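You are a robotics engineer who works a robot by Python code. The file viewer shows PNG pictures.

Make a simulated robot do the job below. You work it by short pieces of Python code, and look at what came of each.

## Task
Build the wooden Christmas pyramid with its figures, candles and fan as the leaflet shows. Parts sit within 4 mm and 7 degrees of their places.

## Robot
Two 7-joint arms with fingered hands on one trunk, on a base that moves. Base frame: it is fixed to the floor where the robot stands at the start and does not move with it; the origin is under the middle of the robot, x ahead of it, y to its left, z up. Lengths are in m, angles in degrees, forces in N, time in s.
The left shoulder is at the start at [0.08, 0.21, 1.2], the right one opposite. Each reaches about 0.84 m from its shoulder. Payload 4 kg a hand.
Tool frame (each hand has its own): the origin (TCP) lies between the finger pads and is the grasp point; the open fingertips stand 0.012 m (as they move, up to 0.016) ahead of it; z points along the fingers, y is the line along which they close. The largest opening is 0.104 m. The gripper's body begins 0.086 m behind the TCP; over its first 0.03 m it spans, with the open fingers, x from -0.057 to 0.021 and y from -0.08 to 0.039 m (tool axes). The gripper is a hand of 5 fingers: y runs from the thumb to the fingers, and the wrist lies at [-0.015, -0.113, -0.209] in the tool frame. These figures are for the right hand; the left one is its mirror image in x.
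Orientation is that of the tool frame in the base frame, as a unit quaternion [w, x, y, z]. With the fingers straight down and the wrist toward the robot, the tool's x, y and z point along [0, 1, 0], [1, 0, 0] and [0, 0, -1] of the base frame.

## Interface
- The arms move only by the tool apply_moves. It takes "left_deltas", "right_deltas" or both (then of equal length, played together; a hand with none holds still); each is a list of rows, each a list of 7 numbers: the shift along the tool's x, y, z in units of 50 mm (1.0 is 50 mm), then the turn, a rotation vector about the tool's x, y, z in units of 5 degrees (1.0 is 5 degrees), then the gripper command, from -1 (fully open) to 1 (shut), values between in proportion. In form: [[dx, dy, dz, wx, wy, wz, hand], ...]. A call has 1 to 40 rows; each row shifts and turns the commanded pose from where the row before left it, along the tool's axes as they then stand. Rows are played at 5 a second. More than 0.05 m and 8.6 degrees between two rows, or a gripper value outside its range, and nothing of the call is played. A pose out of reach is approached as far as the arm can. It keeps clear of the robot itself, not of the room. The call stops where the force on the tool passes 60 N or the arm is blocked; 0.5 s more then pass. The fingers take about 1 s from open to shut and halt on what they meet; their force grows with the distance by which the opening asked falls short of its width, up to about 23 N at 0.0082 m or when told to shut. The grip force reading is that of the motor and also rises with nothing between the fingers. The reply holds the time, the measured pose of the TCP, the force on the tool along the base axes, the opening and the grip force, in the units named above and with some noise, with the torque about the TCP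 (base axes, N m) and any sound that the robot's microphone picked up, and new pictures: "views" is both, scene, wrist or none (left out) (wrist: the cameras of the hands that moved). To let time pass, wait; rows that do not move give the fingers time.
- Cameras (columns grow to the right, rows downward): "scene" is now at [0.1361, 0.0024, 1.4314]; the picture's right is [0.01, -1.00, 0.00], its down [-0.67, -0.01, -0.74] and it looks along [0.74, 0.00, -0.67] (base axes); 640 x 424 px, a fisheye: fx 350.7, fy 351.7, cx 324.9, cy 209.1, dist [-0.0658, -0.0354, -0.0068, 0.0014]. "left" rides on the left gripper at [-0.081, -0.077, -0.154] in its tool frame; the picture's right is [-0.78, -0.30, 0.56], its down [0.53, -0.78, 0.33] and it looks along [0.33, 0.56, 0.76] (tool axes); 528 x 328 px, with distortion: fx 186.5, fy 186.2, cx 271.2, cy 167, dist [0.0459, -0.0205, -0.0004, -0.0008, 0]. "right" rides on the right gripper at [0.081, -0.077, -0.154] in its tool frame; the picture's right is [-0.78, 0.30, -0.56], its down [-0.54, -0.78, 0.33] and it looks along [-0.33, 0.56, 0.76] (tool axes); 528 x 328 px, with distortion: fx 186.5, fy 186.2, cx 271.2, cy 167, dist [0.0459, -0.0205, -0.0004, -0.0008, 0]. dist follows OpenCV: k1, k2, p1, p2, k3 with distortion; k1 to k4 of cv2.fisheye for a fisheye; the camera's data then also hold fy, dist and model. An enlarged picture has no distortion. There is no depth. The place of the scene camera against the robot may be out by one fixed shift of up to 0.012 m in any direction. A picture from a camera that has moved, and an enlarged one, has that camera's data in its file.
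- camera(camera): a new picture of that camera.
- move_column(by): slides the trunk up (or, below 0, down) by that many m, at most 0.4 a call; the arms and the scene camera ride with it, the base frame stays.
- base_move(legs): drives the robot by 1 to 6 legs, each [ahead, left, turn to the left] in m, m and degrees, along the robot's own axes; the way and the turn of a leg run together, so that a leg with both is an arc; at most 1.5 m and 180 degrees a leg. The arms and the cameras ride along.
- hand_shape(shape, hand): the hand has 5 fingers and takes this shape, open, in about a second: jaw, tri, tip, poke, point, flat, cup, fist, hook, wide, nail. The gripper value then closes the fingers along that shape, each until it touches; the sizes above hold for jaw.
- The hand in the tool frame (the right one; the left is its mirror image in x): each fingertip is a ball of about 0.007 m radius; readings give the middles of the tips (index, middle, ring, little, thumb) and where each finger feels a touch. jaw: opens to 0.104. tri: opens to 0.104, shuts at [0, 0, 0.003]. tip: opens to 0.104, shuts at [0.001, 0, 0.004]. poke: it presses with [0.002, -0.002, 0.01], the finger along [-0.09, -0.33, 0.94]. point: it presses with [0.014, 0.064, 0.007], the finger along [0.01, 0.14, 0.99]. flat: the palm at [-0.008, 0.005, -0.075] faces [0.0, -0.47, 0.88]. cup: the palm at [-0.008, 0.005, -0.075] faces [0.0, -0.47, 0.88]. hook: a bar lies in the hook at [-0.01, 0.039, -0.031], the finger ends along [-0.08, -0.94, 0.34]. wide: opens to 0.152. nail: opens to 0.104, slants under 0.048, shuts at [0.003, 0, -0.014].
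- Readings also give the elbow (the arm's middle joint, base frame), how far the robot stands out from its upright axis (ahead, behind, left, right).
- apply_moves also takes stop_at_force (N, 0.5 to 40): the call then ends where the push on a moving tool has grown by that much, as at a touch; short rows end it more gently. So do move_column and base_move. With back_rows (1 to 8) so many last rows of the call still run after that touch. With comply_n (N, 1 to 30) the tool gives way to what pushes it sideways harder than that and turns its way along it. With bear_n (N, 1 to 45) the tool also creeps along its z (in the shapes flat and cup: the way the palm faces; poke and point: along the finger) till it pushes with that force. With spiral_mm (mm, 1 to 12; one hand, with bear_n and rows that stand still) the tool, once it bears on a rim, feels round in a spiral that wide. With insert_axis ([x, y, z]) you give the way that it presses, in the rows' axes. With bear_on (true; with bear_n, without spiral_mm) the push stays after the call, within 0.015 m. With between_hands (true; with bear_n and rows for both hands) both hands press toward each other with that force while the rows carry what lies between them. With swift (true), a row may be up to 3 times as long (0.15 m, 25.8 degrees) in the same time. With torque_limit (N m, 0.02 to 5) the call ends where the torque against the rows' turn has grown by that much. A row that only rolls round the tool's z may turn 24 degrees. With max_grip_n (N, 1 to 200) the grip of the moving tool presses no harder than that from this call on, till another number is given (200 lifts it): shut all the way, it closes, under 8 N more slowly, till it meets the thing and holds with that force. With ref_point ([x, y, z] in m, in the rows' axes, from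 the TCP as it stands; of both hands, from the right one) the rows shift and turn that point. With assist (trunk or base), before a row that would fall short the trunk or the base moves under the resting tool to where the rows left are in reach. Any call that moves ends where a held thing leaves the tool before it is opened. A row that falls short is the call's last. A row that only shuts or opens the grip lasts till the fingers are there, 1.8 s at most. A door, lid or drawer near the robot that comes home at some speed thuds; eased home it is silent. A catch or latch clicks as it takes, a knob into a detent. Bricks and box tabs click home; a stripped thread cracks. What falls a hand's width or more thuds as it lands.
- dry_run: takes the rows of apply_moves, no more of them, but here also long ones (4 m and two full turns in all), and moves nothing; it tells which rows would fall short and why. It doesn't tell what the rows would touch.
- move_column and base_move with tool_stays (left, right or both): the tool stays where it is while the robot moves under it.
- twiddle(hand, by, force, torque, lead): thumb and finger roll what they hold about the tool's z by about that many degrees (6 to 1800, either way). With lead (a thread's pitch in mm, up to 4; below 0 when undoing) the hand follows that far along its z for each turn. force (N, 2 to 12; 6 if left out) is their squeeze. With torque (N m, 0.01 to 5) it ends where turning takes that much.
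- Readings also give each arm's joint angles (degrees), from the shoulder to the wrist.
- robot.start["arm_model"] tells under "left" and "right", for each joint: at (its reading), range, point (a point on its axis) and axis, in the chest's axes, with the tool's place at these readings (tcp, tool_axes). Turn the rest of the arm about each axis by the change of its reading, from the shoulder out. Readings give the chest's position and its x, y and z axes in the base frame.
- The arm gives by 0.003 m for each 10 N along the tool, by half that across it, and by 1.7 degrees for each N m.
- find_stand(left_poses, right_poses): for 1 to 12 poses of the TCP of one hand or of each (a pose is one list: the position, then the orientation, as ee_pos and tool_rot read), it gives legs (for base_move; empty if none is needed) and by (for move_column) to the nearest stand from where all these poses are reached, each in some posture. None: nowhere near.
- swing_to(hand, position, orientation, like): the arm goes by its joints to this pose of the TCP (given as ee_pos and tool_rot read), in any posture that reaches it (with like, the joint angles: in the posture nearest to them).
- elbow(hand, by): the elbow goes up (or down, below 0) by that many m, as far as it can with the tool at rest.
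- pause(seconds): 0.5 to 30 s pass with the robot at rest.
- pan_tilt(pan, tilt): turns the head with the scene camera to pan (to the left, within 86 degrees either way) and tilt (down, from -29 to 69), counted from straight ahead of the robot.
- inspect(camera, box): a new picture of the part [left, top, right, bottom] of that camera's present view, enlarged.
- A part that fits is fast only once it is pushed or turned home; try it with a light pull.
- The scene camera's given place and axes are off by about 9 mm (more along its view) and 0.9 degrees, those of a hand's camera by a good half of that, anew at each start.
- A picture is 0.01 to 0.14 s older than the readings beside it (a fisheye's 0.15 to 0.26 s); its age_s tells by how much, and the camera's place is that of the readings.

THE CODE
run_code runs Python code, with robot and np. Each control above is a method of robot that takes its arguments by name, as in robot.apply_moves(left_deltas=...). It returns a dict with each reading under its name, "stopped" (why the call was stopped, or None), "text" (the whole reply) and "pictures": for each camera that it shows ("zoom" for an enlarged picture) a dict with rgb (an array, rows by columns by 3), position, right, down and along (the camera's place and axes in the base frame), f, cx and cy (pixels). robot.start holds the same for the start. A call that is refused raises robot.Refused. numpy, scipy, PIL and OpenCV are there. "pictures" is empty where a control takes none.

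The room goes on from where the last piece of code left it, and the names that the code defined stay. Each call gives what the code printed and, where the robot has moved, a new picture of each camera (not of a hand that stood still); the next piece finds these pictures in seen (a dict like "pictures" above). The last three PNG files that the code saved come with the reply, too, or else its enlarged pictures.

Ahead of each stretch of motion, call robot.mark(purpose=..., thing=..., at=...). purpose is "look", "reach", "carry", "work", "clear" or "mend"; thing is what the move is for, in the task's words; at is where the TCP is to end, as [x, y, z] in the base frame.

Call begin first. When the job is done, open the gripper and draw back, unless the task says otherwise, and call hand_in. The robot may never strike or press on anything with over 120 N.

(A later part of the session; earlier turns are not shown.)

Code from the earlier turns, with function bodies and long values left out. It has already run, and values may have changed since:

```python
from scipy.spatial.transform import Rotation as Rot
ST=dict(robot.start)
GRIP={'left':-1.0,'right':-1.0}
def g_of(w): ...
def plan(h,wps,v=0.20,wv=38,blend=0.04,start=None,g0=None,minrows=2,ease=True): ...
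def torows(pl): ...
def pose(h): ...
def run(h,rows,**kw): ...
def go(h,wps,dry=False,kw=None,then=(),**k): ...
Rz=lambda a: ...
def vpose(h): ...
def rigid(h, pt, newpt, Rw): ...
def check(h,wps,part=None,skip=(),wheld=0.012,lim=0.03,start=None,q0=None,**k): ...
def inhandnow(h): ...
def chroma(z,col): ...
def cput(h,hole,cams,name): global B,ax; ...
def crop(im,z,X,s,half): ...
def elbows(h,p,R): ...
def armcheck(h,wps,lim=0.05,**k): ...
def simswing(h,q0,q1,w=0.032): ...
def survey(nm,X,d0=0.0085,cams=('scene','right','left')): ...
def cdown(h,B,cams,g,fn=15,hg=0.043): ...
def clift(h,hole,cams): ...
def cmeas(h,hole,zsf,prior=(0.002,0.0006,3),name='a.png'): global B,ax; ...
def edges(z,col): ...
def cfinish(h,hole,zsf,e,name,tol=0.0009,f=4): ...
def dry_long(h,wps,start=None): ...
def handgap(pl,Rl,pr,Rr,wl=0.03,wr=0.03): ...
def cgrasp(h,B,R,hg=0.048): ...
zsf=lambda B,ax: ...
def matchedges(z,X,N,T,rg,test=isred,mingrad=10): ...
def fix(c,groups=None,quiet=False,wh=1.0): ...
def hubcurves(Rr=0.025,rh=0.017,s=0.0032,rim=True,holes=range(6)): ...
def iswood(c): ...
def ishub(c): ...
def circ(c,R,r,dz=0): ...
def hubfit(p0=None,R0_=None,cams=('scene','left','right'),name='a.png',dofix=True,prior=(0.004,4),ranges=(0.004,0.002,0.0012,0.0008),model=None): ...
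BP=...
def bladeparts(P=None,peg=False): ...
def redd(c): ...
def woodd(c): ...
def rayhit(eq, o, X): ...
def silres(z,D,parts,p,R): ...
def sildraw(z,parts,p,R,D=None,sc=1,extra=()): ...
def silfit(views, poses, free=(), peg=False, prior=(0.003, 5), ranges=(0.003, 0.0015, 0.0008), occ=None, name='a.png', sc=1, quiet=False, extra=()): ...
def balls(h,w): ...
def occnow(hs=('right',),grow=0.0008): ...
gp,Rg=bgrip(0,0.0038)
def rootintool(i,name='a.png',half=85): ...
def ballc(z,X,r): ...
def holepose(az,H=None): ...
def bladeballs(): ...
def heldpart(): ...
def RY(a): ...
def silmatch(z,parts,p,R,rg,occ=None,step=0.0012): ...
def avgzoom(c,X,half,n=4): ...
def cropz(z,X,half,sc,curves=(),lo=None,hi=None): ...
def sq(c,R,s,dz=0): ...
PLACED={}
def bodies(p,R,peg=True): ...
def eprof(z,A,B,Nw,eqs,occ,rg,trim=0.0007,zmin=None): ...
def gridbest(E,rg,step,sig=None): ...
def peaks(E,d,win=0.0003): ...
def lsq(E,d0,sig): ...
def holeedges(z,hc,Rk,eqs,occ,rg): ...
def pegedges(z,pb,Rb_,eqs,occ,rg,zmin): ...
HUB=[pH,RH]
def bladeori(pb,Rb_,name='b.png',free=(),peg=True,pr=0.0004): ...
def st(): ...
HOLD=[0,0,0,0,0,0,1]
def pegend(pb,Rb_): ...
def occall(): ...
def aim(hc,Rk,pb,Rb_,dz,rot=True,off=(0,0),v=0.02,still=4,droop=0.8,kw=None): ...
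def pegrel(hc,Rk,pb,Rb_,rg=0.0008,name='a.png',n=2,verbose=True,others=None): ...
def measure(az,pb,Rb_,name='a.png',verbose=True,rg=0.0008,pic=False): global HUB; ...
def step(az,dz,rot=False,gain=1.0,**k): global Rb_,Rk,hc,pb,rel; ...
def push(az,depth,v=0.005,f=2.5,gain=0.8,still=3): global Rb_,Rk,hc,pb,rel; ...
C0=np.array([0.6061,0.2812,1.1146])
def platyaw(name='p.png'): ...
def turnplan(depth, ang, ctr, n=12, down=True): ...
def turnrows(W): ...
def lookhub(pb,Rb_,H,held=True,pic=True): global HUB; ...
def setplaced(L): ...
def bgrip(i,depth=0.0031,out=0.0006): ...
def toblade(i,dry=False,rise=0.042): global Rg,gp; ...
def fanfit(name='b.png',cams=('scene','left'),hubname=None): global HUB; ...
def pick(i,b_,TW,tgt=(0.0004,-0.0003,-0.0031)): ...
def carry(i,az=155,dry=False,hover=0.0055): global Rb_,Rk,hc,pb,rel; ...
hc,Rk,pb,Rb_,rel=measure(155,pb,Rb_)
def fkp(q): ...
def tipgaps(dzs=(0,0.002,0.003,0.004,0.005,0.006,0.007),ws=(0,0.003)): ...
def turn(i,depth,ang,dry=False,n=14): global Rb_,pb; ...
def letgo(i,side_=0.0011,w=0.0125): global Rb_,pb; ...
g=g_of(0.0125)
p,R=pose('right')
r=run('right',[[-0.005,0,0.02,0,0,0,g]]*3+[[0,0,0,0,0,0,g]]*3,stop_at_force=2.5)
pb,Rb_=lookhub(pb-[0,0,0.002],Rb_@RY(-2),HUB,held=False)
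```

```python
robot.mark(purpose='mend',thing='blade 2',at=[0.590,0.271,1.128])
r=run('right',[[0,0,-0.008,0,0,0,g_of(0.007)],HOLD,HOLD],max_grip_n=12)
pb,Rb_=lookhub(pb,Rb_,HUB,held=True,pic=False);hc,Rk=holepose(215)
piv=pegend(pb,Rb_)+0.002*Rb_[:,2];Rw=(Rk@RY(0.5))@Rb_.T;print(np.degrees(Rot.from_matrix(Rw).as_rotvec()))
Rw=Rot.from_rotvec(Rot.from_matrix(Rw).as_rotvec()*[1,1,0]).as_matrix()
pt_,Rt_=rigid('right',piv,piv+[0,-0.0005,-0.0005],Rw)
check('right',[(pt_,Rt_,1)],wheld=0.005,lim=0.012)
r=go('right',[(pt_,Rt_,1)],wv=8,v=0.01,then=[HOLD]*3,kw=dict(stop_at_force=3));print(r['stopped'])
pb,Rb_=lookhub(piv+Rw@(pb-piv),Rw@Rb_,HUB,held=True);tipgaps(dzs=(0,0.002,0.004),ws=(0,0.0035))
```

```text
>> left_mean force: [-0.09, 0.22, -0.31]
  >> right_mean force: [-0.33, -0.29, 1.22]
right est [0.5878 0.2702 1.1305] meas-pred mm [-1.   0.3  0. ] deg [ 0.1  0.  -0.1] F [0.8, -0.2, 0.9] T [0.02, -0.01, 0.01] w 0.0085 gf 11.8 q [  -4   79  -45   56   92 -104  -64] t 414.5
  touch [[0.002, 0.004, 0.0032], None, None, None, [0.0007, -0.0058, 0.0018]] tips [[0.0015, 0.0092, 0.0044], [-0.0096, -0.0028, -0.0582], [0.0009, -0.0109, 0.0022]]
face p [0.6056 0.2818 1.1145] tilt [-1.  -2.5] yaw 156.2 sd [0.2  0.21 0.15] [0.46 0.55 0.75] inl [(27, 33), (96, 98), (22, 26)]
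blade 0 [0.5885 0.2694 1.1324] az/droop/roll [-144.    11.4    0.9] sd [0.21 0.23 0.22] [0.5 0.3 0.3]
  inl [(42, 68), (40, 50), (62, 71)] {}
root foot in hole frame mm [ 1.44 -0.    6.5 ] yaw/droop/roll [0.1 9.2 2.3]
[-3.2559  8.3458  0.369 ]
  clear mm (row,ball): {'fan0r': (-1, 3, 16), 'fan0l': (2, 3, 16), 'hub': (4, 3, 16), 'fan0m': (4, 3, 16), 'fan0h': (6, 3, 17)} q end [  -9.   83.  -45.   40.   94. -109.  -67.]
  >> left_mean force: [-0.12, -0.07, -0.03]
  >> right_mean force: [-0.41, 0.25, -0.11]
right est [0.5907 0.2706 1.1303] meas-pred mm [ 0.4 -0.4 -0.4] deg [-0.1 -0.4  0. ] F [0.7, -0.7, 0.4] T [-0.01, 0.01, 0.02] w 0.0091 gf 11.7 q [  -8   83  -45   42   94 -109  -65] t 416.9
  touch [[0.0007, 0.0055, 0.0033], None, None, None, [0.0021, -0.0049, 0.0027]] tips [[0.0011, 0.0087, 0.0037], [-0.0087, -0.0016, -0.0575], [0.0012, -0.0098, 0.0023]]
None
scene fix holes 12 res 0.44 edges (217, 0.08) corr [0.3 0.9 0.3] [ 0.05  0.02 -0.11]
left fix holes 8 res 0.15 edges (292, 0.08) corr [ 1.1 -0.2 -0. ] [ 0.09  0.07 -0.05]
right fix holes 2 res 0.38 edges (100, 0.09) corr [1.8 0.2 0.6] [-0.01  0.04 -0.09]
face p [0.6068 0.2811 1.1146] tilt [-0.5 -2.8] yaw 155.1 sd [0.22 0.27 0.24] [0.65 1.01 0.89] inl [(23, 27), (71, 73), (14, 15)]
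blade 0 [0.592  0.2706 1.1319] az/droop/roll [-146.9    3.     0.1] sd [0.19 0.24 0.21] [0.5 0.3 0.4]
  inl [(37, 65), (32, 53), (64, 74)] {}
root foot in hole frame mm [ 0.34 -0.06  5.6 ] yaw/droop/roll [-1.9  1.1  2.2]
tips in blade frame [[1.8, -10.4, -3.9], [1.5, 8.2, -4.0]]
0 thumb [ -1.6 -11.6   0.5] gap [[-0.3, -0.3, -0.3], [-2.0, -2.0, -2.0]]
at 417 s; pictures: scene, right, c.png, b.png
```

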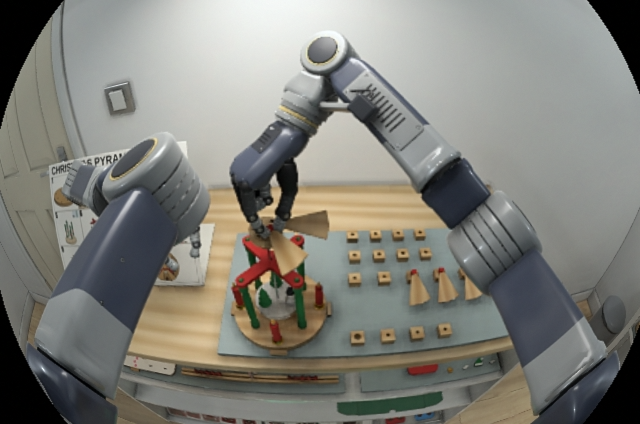

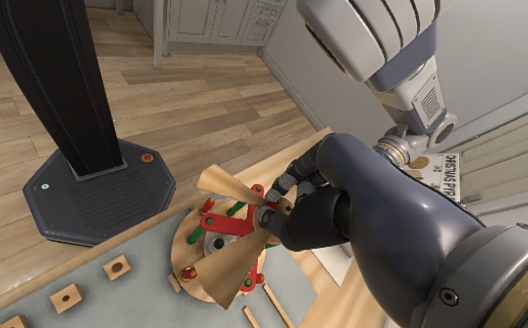

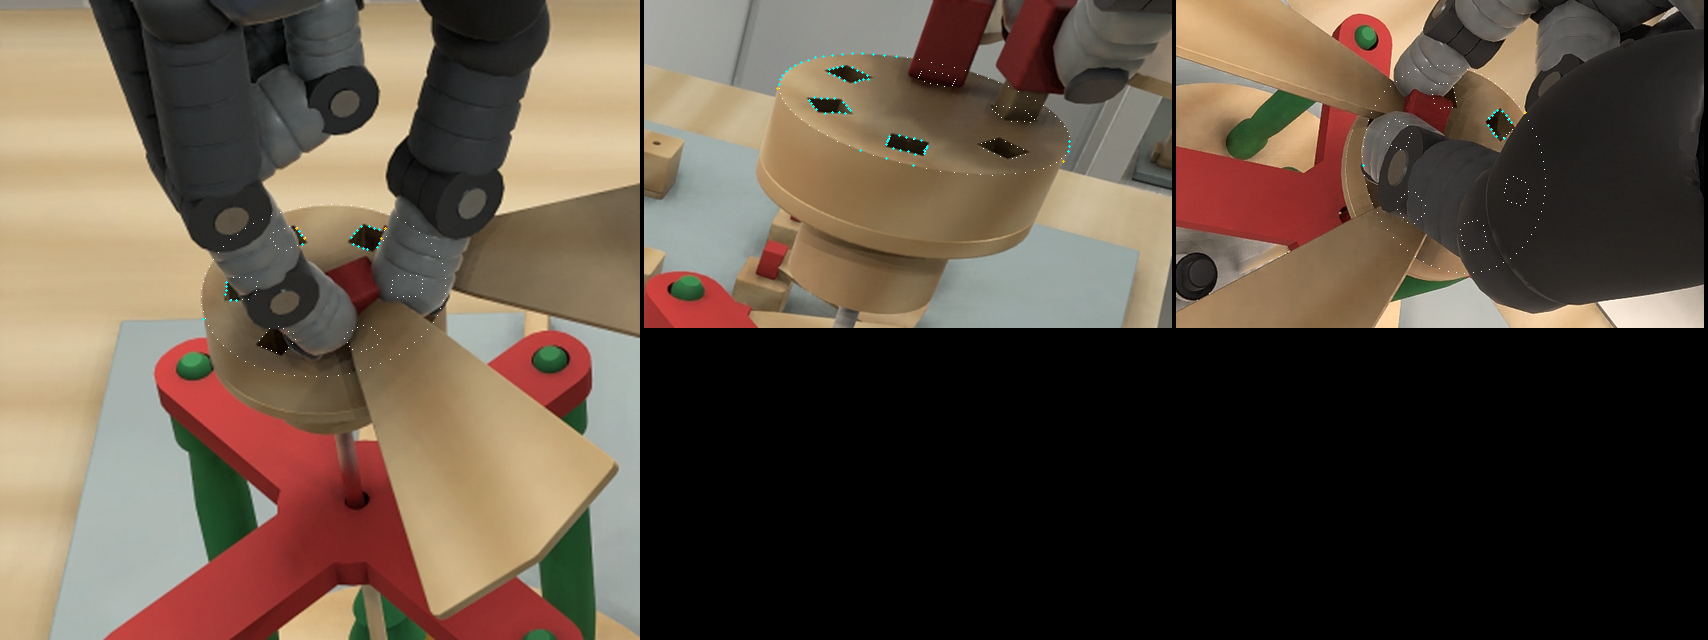

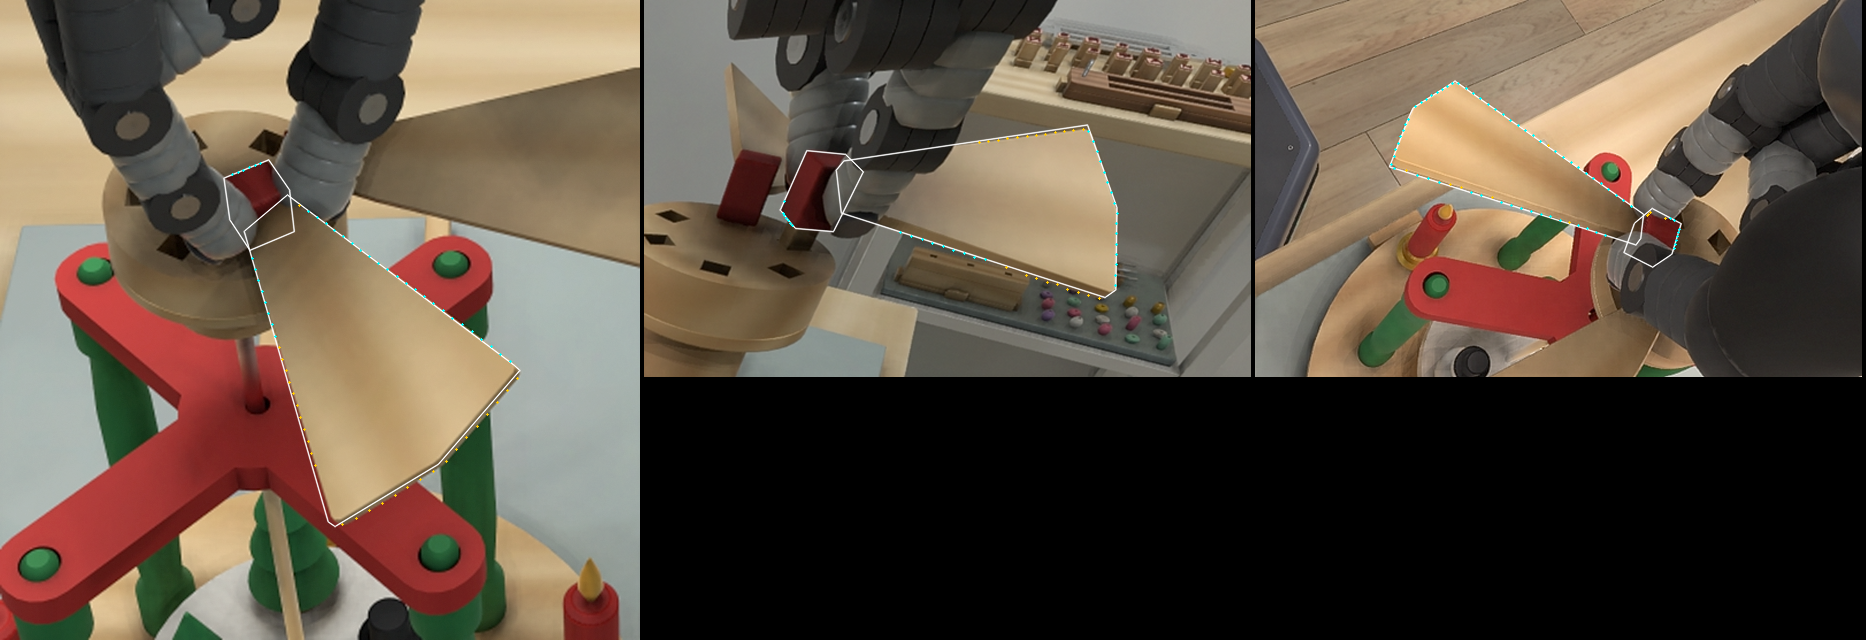

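```python
def slideoff(i,pre=(0.0024,0.0014),out=0.0036,side_=0.0008,w=0.016):
    global pb,Rb_
    p,R=pose('right');hc,Rk=holepose(np.degrees(np.arctan2(Rb_[1,0],Rb_[0,0])));g=g_of(w);ex,ey,ez=(R.T@Rk).T;rows=[]
    if np.abs(pre).max()>0:rows+=[list((ex*pre[0]-ez*pre[1])/2/0.05)+[0,0,0,1]]*2
    rows+=[list((ex*out/3-ey*side_)/0.05)+[0,0,0,g]]+[list(ex*out/3/0.05)+[0,0,0,g]]*2+[[0,0,0,0,0,0,g]]*3
    robot.mark(purpose='clear',thing=f'blade {i+1}',at=[round(float(x),4) for x in p+Rk[:,0]*(pre[0]+out)])
    r=run('right',rows);print('touch',ST.get('right_touch'),[ST['right_fingertips'][k] for k in(0,4)])
    d=Rk[:,0]*pre[0]*0.8;pb,Rb_=lookhub(pb+d-Rk[:,2]*(pre[1]+0.001)+Rk[:,0]*0.001,Rb_@RY(4),[HUB[0]+d,HUB[1]],held=False)
    fanfit(name=None);tipgaps(dzs=(0,),ws=(0,))
slideoff(1)
```

```text
>> left_mean force: [0.13, 0.22, 0.2]
  >> right_mean force: [-0.2, -0.26, 0.06]
right est [0.5853 0.2672 1.129 ] meas-pred mm [-0.1 -1.9  0.7] deg [-0.2 -0.2 -0. ] F [-0.5, 0.0, -1.1] T [0.03, -0.01, 0.04] w 0.0158 gf 0.1 q [  -7   82  -45   46   94 -109  -64] t 419.1
touch None [[0.0005, 0.0147, 0.005], [0.0001, -0.0159, 0.0026]]
scene fix holes 12 res 0.34 edges (222, 0.09) corr [-0.  -0.4 -0.1] [-0.03  0.03 -0.07]
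left fix holes 8 res 0.18 edges (286, 0.09) corr [ 0.1 -0.2  0.3] [ 0.1   0.19 -0.1 ]
right fix holes 0 res None edges (101, 0.09) corr [ 2.2 -0.5  1.2] [ 0.03  0.01 -0.07]
face p [0.6051 0.2789 1.1146] tilt [-0.6 -3.4] yaw 153.5 sd [0.21 0.24 0.19] [0.6  0.77 0.76] inl [(30, 32), (70, 71), (13, 14)]
blade 0 [0.589  0.2687 1.13  ] az/droop/roll [-146.6    6.3    1.8] sd [0.14 0.16 0.15] [0.4 0.2 0.2]
  inl [(61, 76), (67, 68), (77, 83)] {}
root foot in hole frame mm [ 0.57 -0.08  3.82] yaw/droop/roll [0.2 3.9 4.3]
face p [0.6051 0.2789 1.1146] tilt [-0.7 -3.4] yaw 153.7 sd [0.22 0.37 0.24] [0.61 0.84 1.02] inl [(30, 33), (72, 73)]
 blade 1 az 273.5 foot in hole mm [0.3 0.1 0.7] yaw/droop/roll [-0.2  2.3 -0.1]
tips in blade frame [[4.3, -16.7, -3.0], [3.4, 13.9, -4.0]]
0 thumb [  4.3 -12.3   0.1] gap [[0.4]]
at 419 s; pictures: scene, right, c.png, b.png
```

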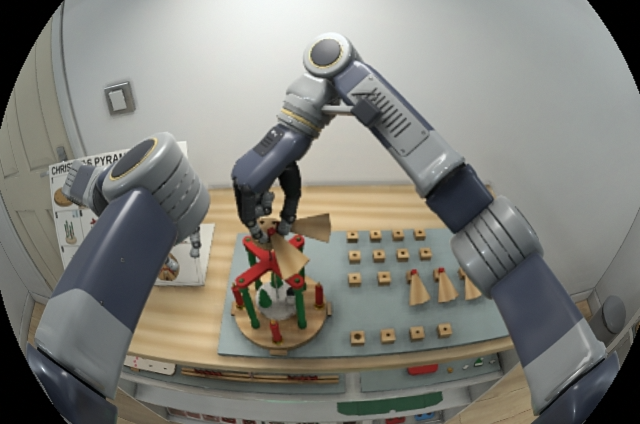

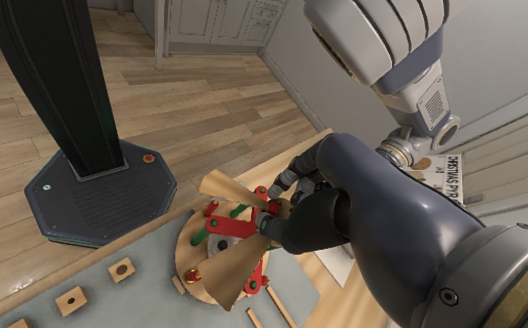

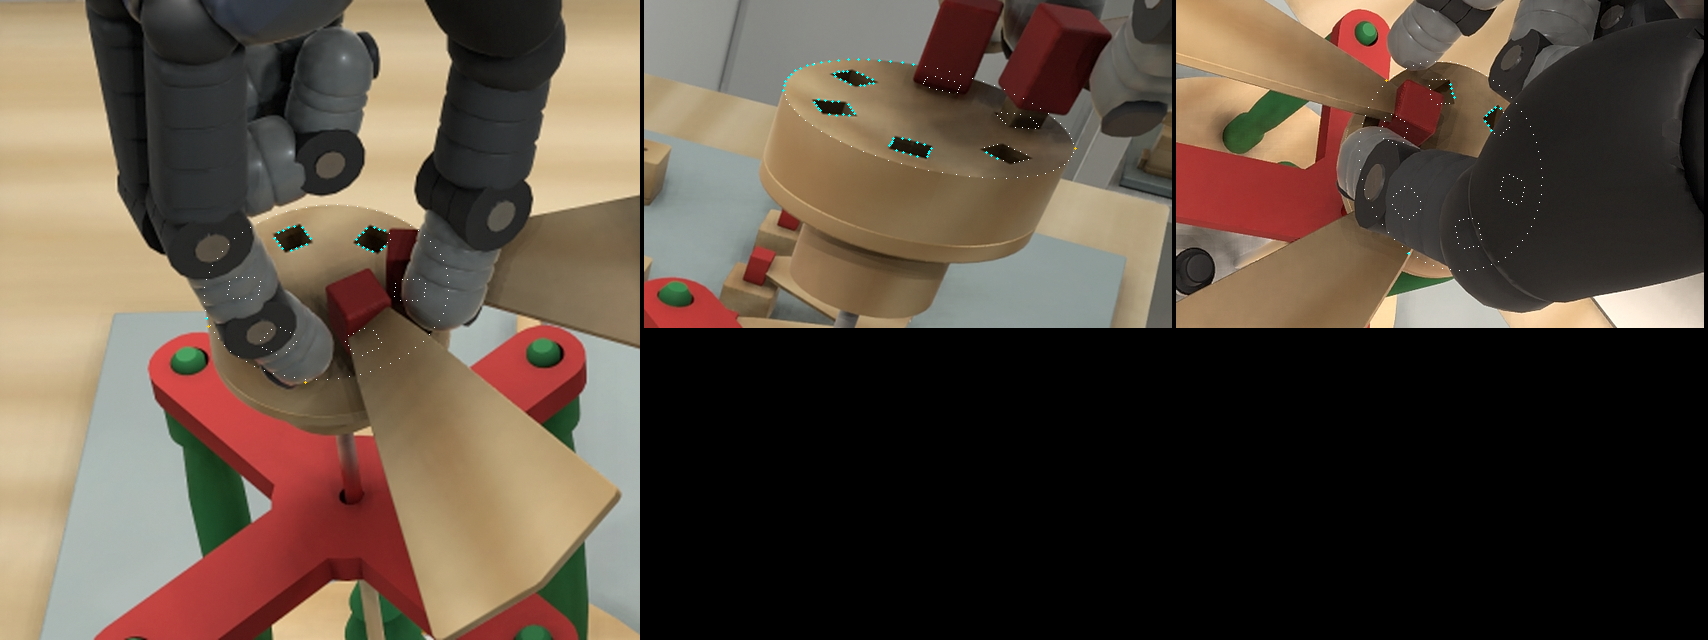

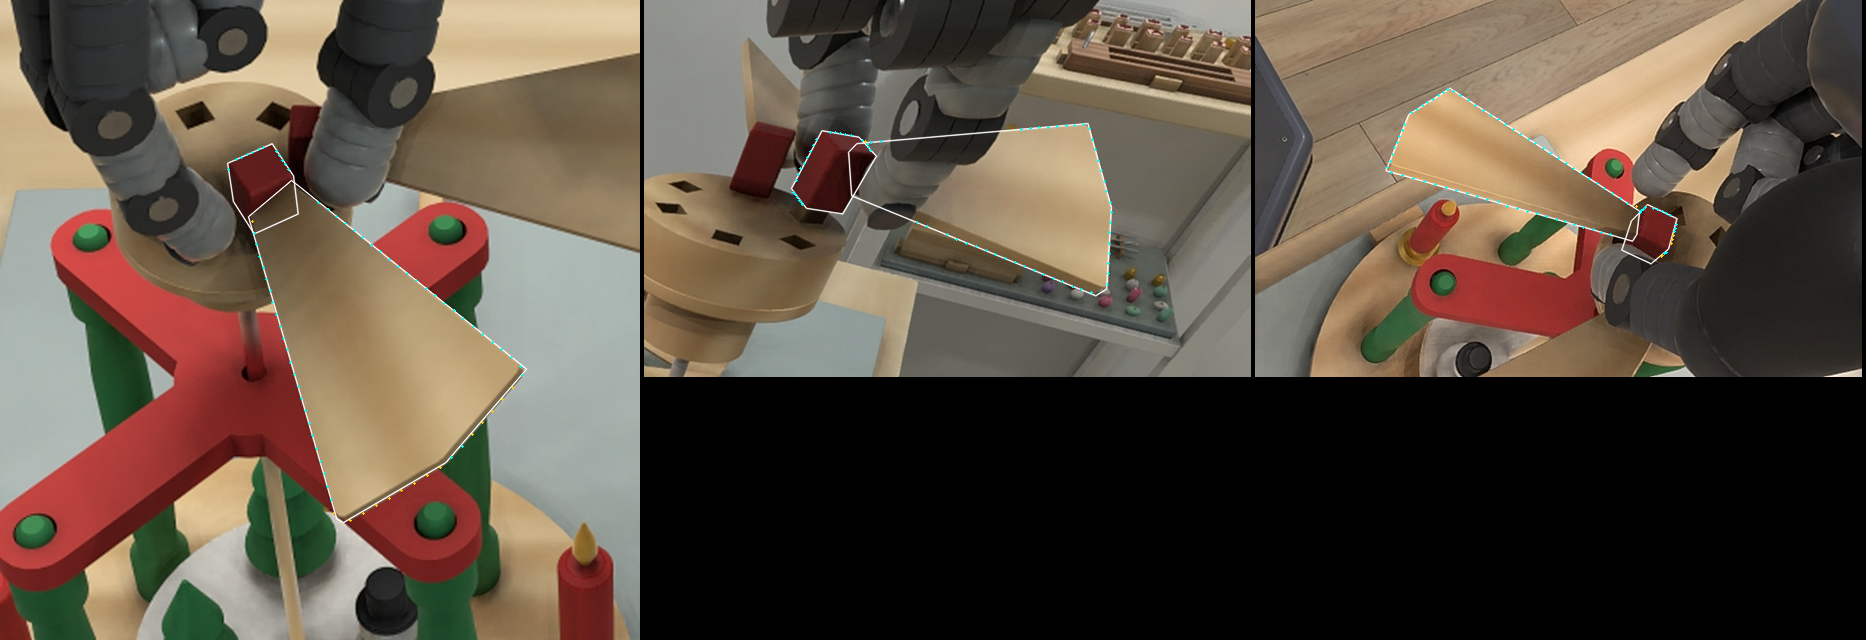

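```python
def tipmid():
    pv,Rv=vpose('right');return pv+Rv@np.array(ST['right_fingertips'])[[0,4]].mean(0)
GP=g_of(0.002)
def overroot(i,xin=-0.002,zz=0.0095):
    global pb,Rb_
    p,R=pose('right');pv,Rv=vpose('right');m=pv+Rv@np.array([0.001,-0.0002,0.0033]);tg=pb+Rb_@[xin,0,zz];d=tg-m;g0=GRIP['right'];ex=np.r_[Rb_[:2,0],0]
    robot.mark(purpose='work',thing=f'blade {i+1}',at=[round(float(x),4) for x in p+d-[0,0,0.006]])
    wps=[(p+ex*0.001+[0,0,d[2]*0.6],None,g0),(p+ex*0.0005+[0,0,d[2]+0.002],None,g0),(p+d+[0,0,0.001],None,GP)]
    r=go('right',wps,v=0.03,blend=0.003,then=[[0,0,0,0,0,0,GP]]*3)
    pb,Rb_=lookhub(pb,Rb_,HUB,held=False);print('tip middle in blade frame',(Rb_.T@(tipmid()-pb)*1e3).round(1),[ST['right_fingertips'][k] for k in(0,4)])
overroot(1)
```

```text
>> left_mean force: [0.01, -0.05, -0.06]
  >> right_mean force: [0.29, 0.06, -0.14]
right est [0.5903 0.2686 1.1427] meas-pred mm [ 0.2 -0.6 -0.6] deg [-0.  -0.1  0. ] F [0.0, 0.4, -0.8] T [0.05, -0.03, 0.0] w 0.0 gf 12.0 q [  -8   84  -45   43   95 -109  -64] t 421.2
scene fix holes 12 res 0.3 edges (221, 0.08) corr [ 0.2 -0.6 -0.3] [-0.05  0.01 -0.07]
left fix holes 8 res 0.18 edges (287, 0.09) corr [ 0.1 -0.2  0.3] [ 0.1   0.19 -0.1 ]
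right fix holes 2 res 0.26 edges (119, 0.09) corr [ 1.9 -0.7  0.9] [ 0.06 -0.01 -0.01]
face p [0.6052 0.2788 1.1145] tilt [-0.9 -3.5] yaw 153.9 sd [0.16 0.19 0.13] [0.47 0.48 0.67] inl [(29, 32), (97, 97), (24, 27)]
blade 0 [0.589  0.2686 1.1299] az/droop/roll [-146.6    6.4    1.8] sd [0.14 0.17 0.17] [0.4 0.2 0.2]
  inl [(64, 73), (82, 90), (73, 73)] {}
root foot in hole frame mm [ 0.59 -0.34  3.93] yaw/droop/roll [-0.3  3.8  4.2]
tip middle in blade frame [-0.9 -0.1 11. ] [[0.0044, 0.0043, 0.0042], [0.0, -0.0045, 0.0012]]
at 421 s; pictures: scene, right, c.png, b.png
```

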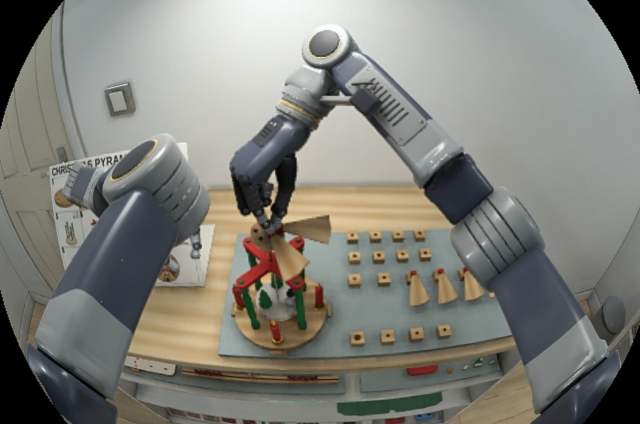

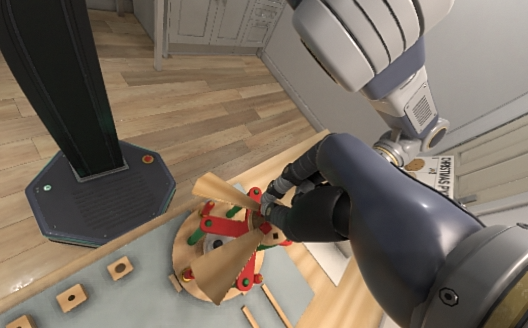

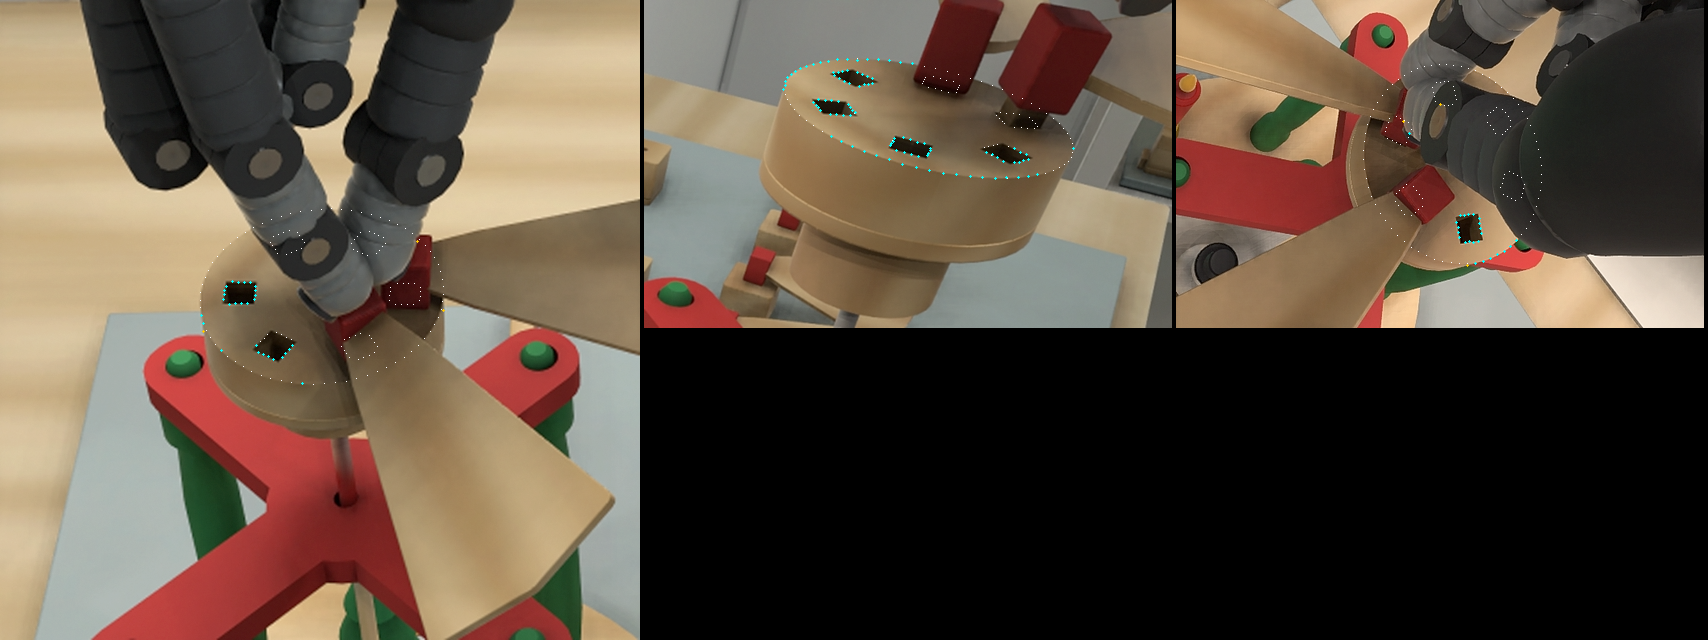

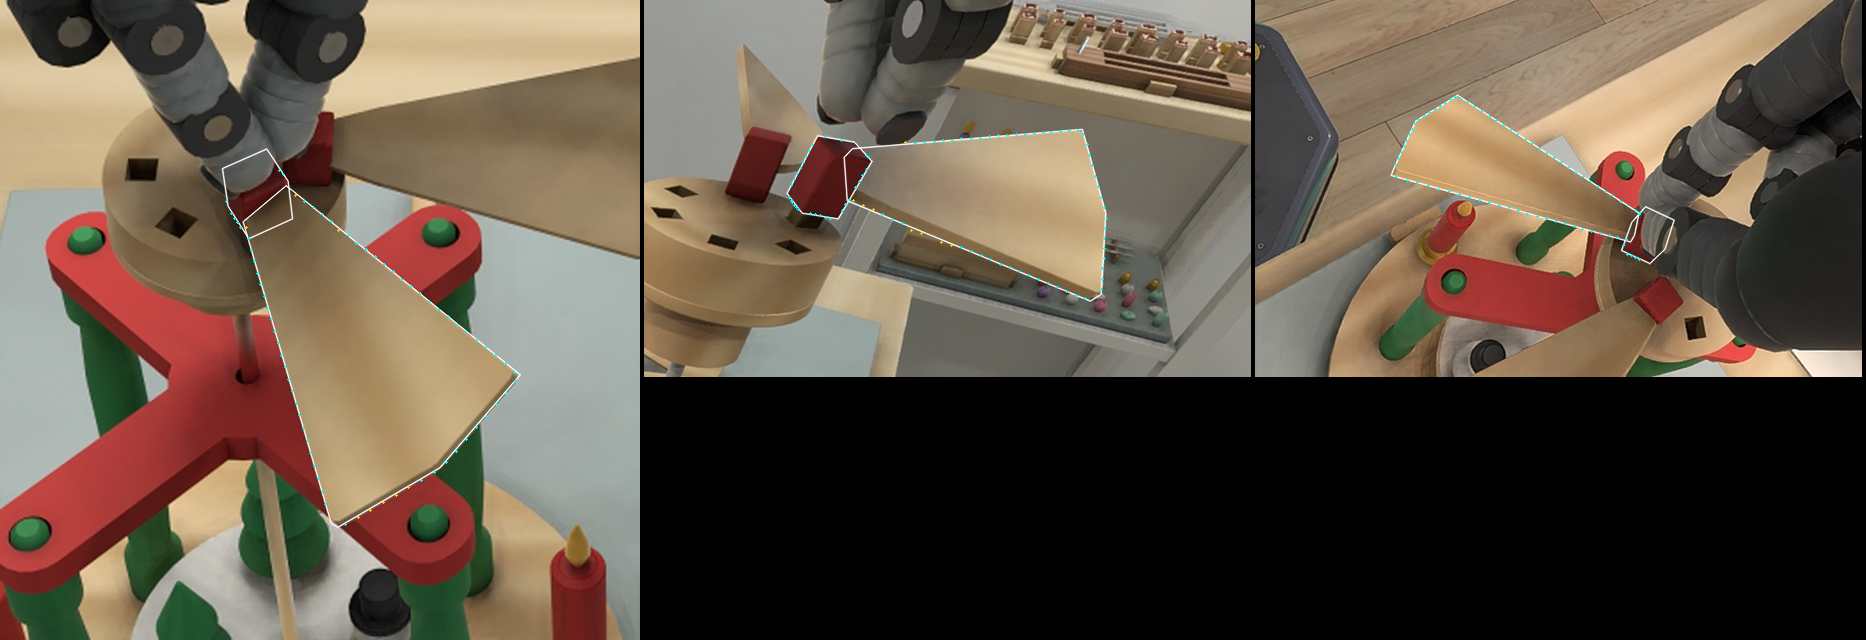

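```python
def press(i,tg=(-0.0018,-0.001),f=2.0,extra=0.0012):
    global pb,Rb_
    p,R=pose('right');pv,Rv=vpose('right');T=np.array(ST['right_fingertips'])[[0,4]];X=(pv+T@Rv.T-pb)@Rb_;print('tips',(X*1e3).round(1).tolist());k=X[:,2].argmin();g=GRIP['right']
    hc,Rk=holepose(np.degrees(np.arctan2(Rb_[1,0],Rb_[0,0])));proud=(Rk.T@(pb-Rb_[:,2]*BP['h']-hc))[2]-0.0006
    a=pb+Rb_@[tg[0],tg[1],0.0078]-(pv+Rv@T[k]);b=hc+Rk@[tg[0]+0.0004,tg[1],0.0129+0.007-extra]-(pv+Rv@T[k]);print('proud',round(proud*1e3,1),a*1e3,b*1e3)
    r=go('right',[(p+a,None,g,0.012),(p+b,None,g,0.006)],blend=0.001,then=[[0,0,0,0,0,0,g]]*2,kw=dict(stop_at_force=f));print(r['stopped'])
    pb,Rb_=lookhub(hc+Rk@RY(2)@[0,0,0.0135],Rk@RY(2),HUB,held=False)
press(1)
```

```text
tips [[1.6, -4.6, 10.5], [-3.4, 4.4, 11.4]]
proud 3.3 [ 5.1127 -1.0337 -2.2373] [ 7.4556 -1.3691 -7.5506]
STOPPED: stopped in row 10 (right hand): the force on the tool changed by as much as was asked; the commanded pose now lies on the row's line, as far along as the tool got
right est [0.5973 0.2674 1.1374] meas-pred mm [-0.5  0.3  2.2] deg [-0.  -0.1 -0. ] F [-0.6, -0.4, -0.7] T [-0.04, -0.01, 0.0] w 0.0 gf 12.0 q [  -8   84  -45   40   95 -109  -67] t 423.6
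stopped in row 10 (right hand): the force on the tool changed by as much as was asked; the commanded pose now lies on the row's line, as far along as the tool got
scene fix holes 12 res 0.31 edges (223, 0.08) corr [ 0.3 -0.4 -0.1] [-0.03  0.   -0.07]
left fix holes 8 res 0.17 edges (294, 0.09) corr [ 0.2 -0.2  0.3] [ 0.09  0.18 -0.09]
right fix holes 2 res 0.3 edges (121, 0.09) corr [ 1.  -0.4  1.2] [ 0.08  0.01 -0.  ]
face p [0.6057 0.2781 1.1145] tilt [-0.8 -3.8] yaw 154.0 sd [0.16 0.17 0.13] [0.56 0.48 0.64] inl [(44, 45), (93, 95), (27, 29)]
blade 0 [0.5911 0.2678 1.1266] az/droop/roll [-145.7    3.    -1.9] sd [0.15 0.16 0.22] [0.4 0.3 0.2]
  inl [(72, 77), (73, 75), (70, 72)] {}
root foot in hole frame mm [ 0.29 -0.06  0.65] yaw/droop/roll [0.4 0.2 0.8]
at 424 s; pictures: scene, right, c.png, b.png
```

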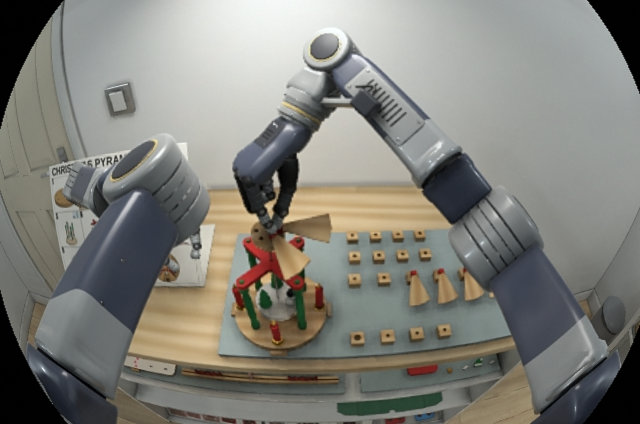

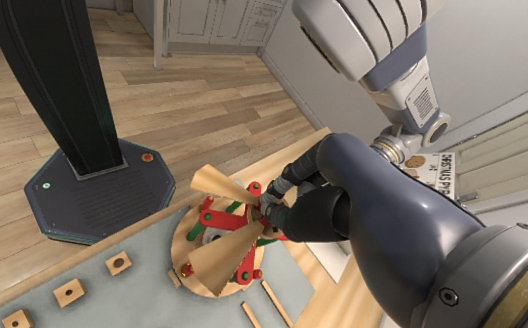

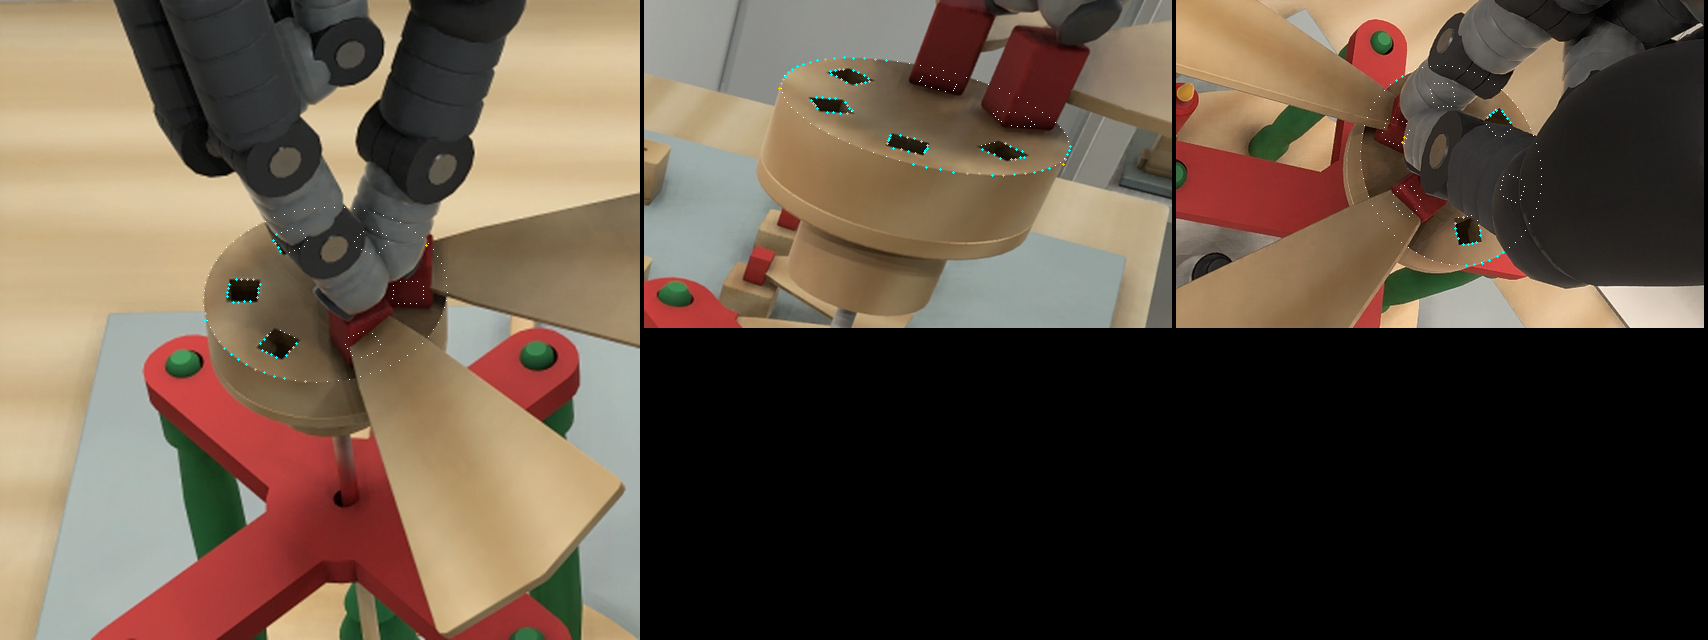

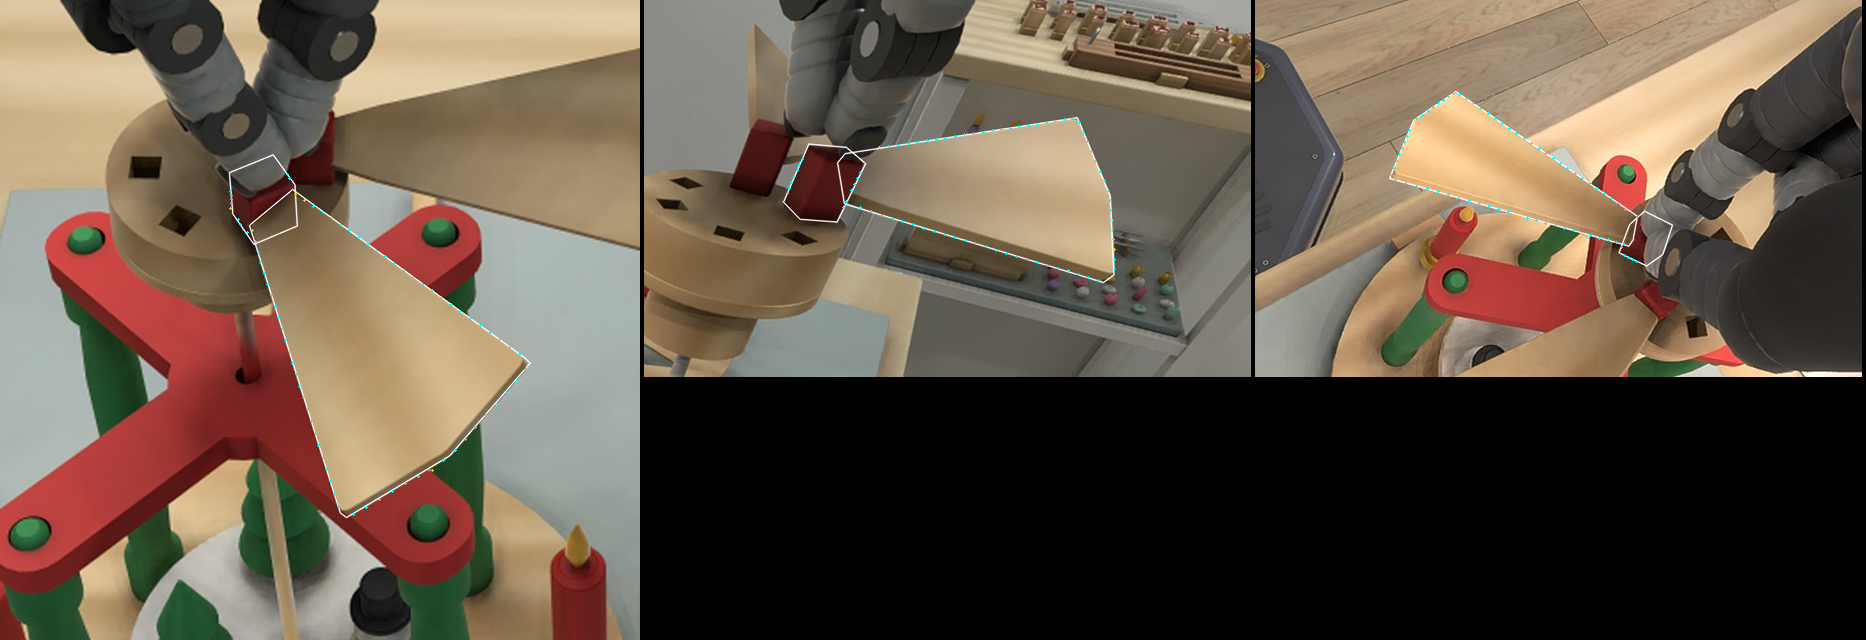

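```python
fanfit(name=None);setplaced(list(PLACED.values())+[(pb,Rb_@RY(2.2))])
def toblade(i,dry=False,rise=0.032):
    global gp,Rg
    p,R=pose('right');gp,Rg=bgrip(i);g0=GRIP['right'];g1=g_of(0.022)
    mid=np.array([0.66,min(0.115,0.5*(0.14+gp[1])+0.035),1.155])
    wps=[(p+[0,0,rise],None,g0,0.09),(mid,Rg,g1),(gp+[0,0,0.07],Rg,g1),(gp+[0,0,0.009],Rg,g1,0.10)]
    check('right',wps,v=0.22,blend=0.05,skip=(f'bl{i}',),lim=0.03)
    t=robot.dry_run(right_deltas=torows(plan('right',wps,v=0.22,blend=0.05)))['text'].split('\n')[0];print(t)
    if dry or 'every row' not in t:return
    robot.mark(purpose='reach',thing=f'blade {i+1}',at=[round(float(x),4) for x in gp])
    r=go('right',wps,v=0.22,blend=0.05,then=[[0,0,0,0,0,0,g1]]*3);print(r['stopped'])
    fix('scene',quiet=True);return rootintool(i)
toblade(2,dry=True)
```

```text
face p [0.6057 0.2781 1.1145] tilt [-0.7 -3.8] yaw 153.9 sd [0.2  0.22 0.14] [0.57 0.51 0.84] inl [(44, 46), (94, 96)]
 blade 1 az 273.3 foot in hole mm [0.4 0.1 0.6] yaw/droop/roll [-0.6 -0.   0.6]
  clear mm (row,ball): {'fan0r': (4, 1, 16), 'fan0h': (7, 1, 16), 'fan1r': (7, 1, 0), 'fan0m': (7, 1, 16), 'fan0l': (9, 1, 16), 'fan1h': (12, 1, 16), 'fan1m': (13, 1, 0), 'fan1l': (13, 1, 0), 'hub': (15, 1, 16), 'bl3': (19, 15, 17), 'mat': (26, 15, 0)} q end [ 28.  59. -51.  53.  78. -91. -80.]
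every row is in reach
at 424 s; pictures: scene, 5981_zoom.png, 5985_zoom.png, 5987_zoom.png
```

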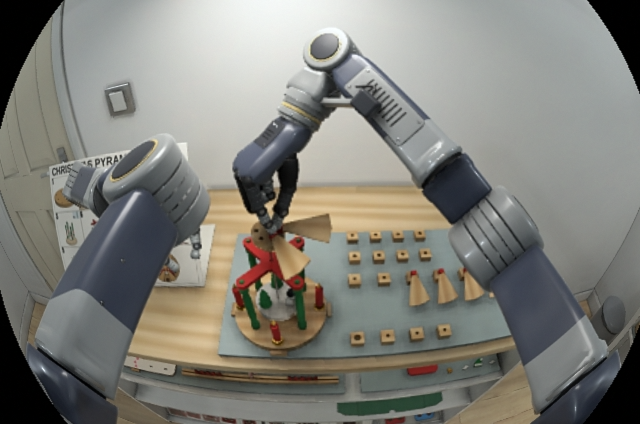

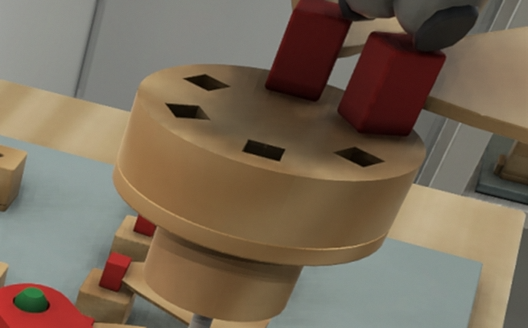

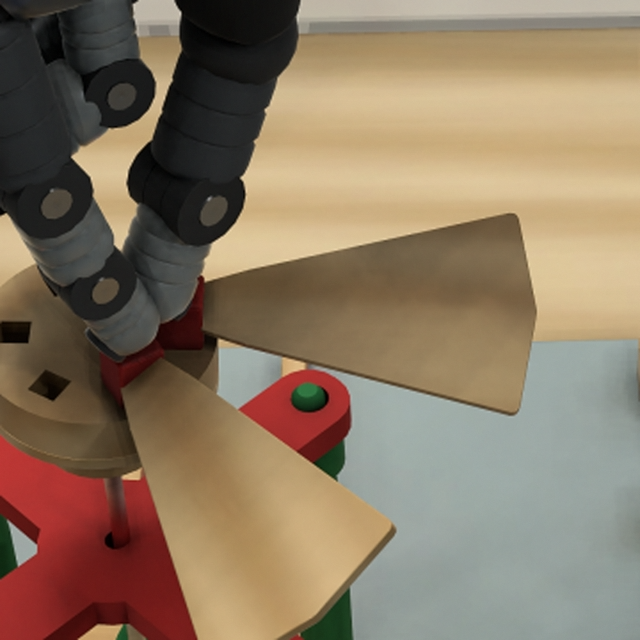

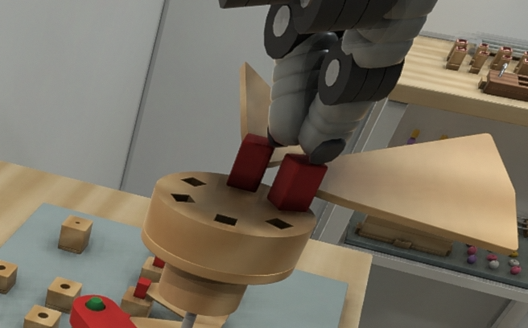

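```python
b_,TW=toblade(2)
fix('left',quiet=True);fanfit()
```

```text
clear mm (row,ball): {'fan0r': (4, 1, 16), 'fan0h': (7, 1, 16), 'fan1r': (7, 1, 0), 'fan0m': (7, 1, 16), 'fan0l': (9, 1, 16), 'fan1h': (12, 1, 16), 'fan1m': (13, 1, 0), 'fan1l': (13, 1, 0), 'hub': (15, 1, 16), 'bl3': (19, 15, 17), 'mat': (26, 15, 0)} q end [ 28.  59. -51.  53.  78. -91. -80.]
every row is in reach
  >> left_mean force: [-0.14, 0.01, 0.18]
  >> right_mean force: [0.25, -0.04, 0.06]
right est [0.6829 0.0205 0.9307] meas-pred mm [ 1.   0.5 -1.8] deg [0.1 0.1 0.3] F [-0.5, -0.2, -0.4] T [0.02, -0.01, 0.02] w 0.0223 gf 0.1 q [ 28  59 -49  54  78 -92 -79] t 428.1
None
blade 0 [0.6819 0.0198 0.9234] az/droop/roll [-177.2    2.7    0.5] sd [0.14 0.14 0.28] [0.5 0.4 0.2]
  inl [(87, 89), (74, 84)] {}
tips in blade frame mm [[-2.0, -20.6, 3.0], [-1.8, 16.4, 4.0]]
face p [0.6057 0.2785 1.1144] tilt [-0.8 -3.7] yaw 153.6 sd [0.15 0.16 0.11] [0.39 0.37 0.63] inl [(82, 82), (120, 125)]
 blade 1 az 273.9 foot in hole mm [0.2 0.  0.9] yaw/droop/roll [0.2 2.5 0.7]
 blade 2 az 213.5 foot in hole mm [ 0.4 -0.   0.7] yaw/droop/roll [0.1 2.5 0.4]
at 428 s; pictures: scene, right, a.png, b.png
```

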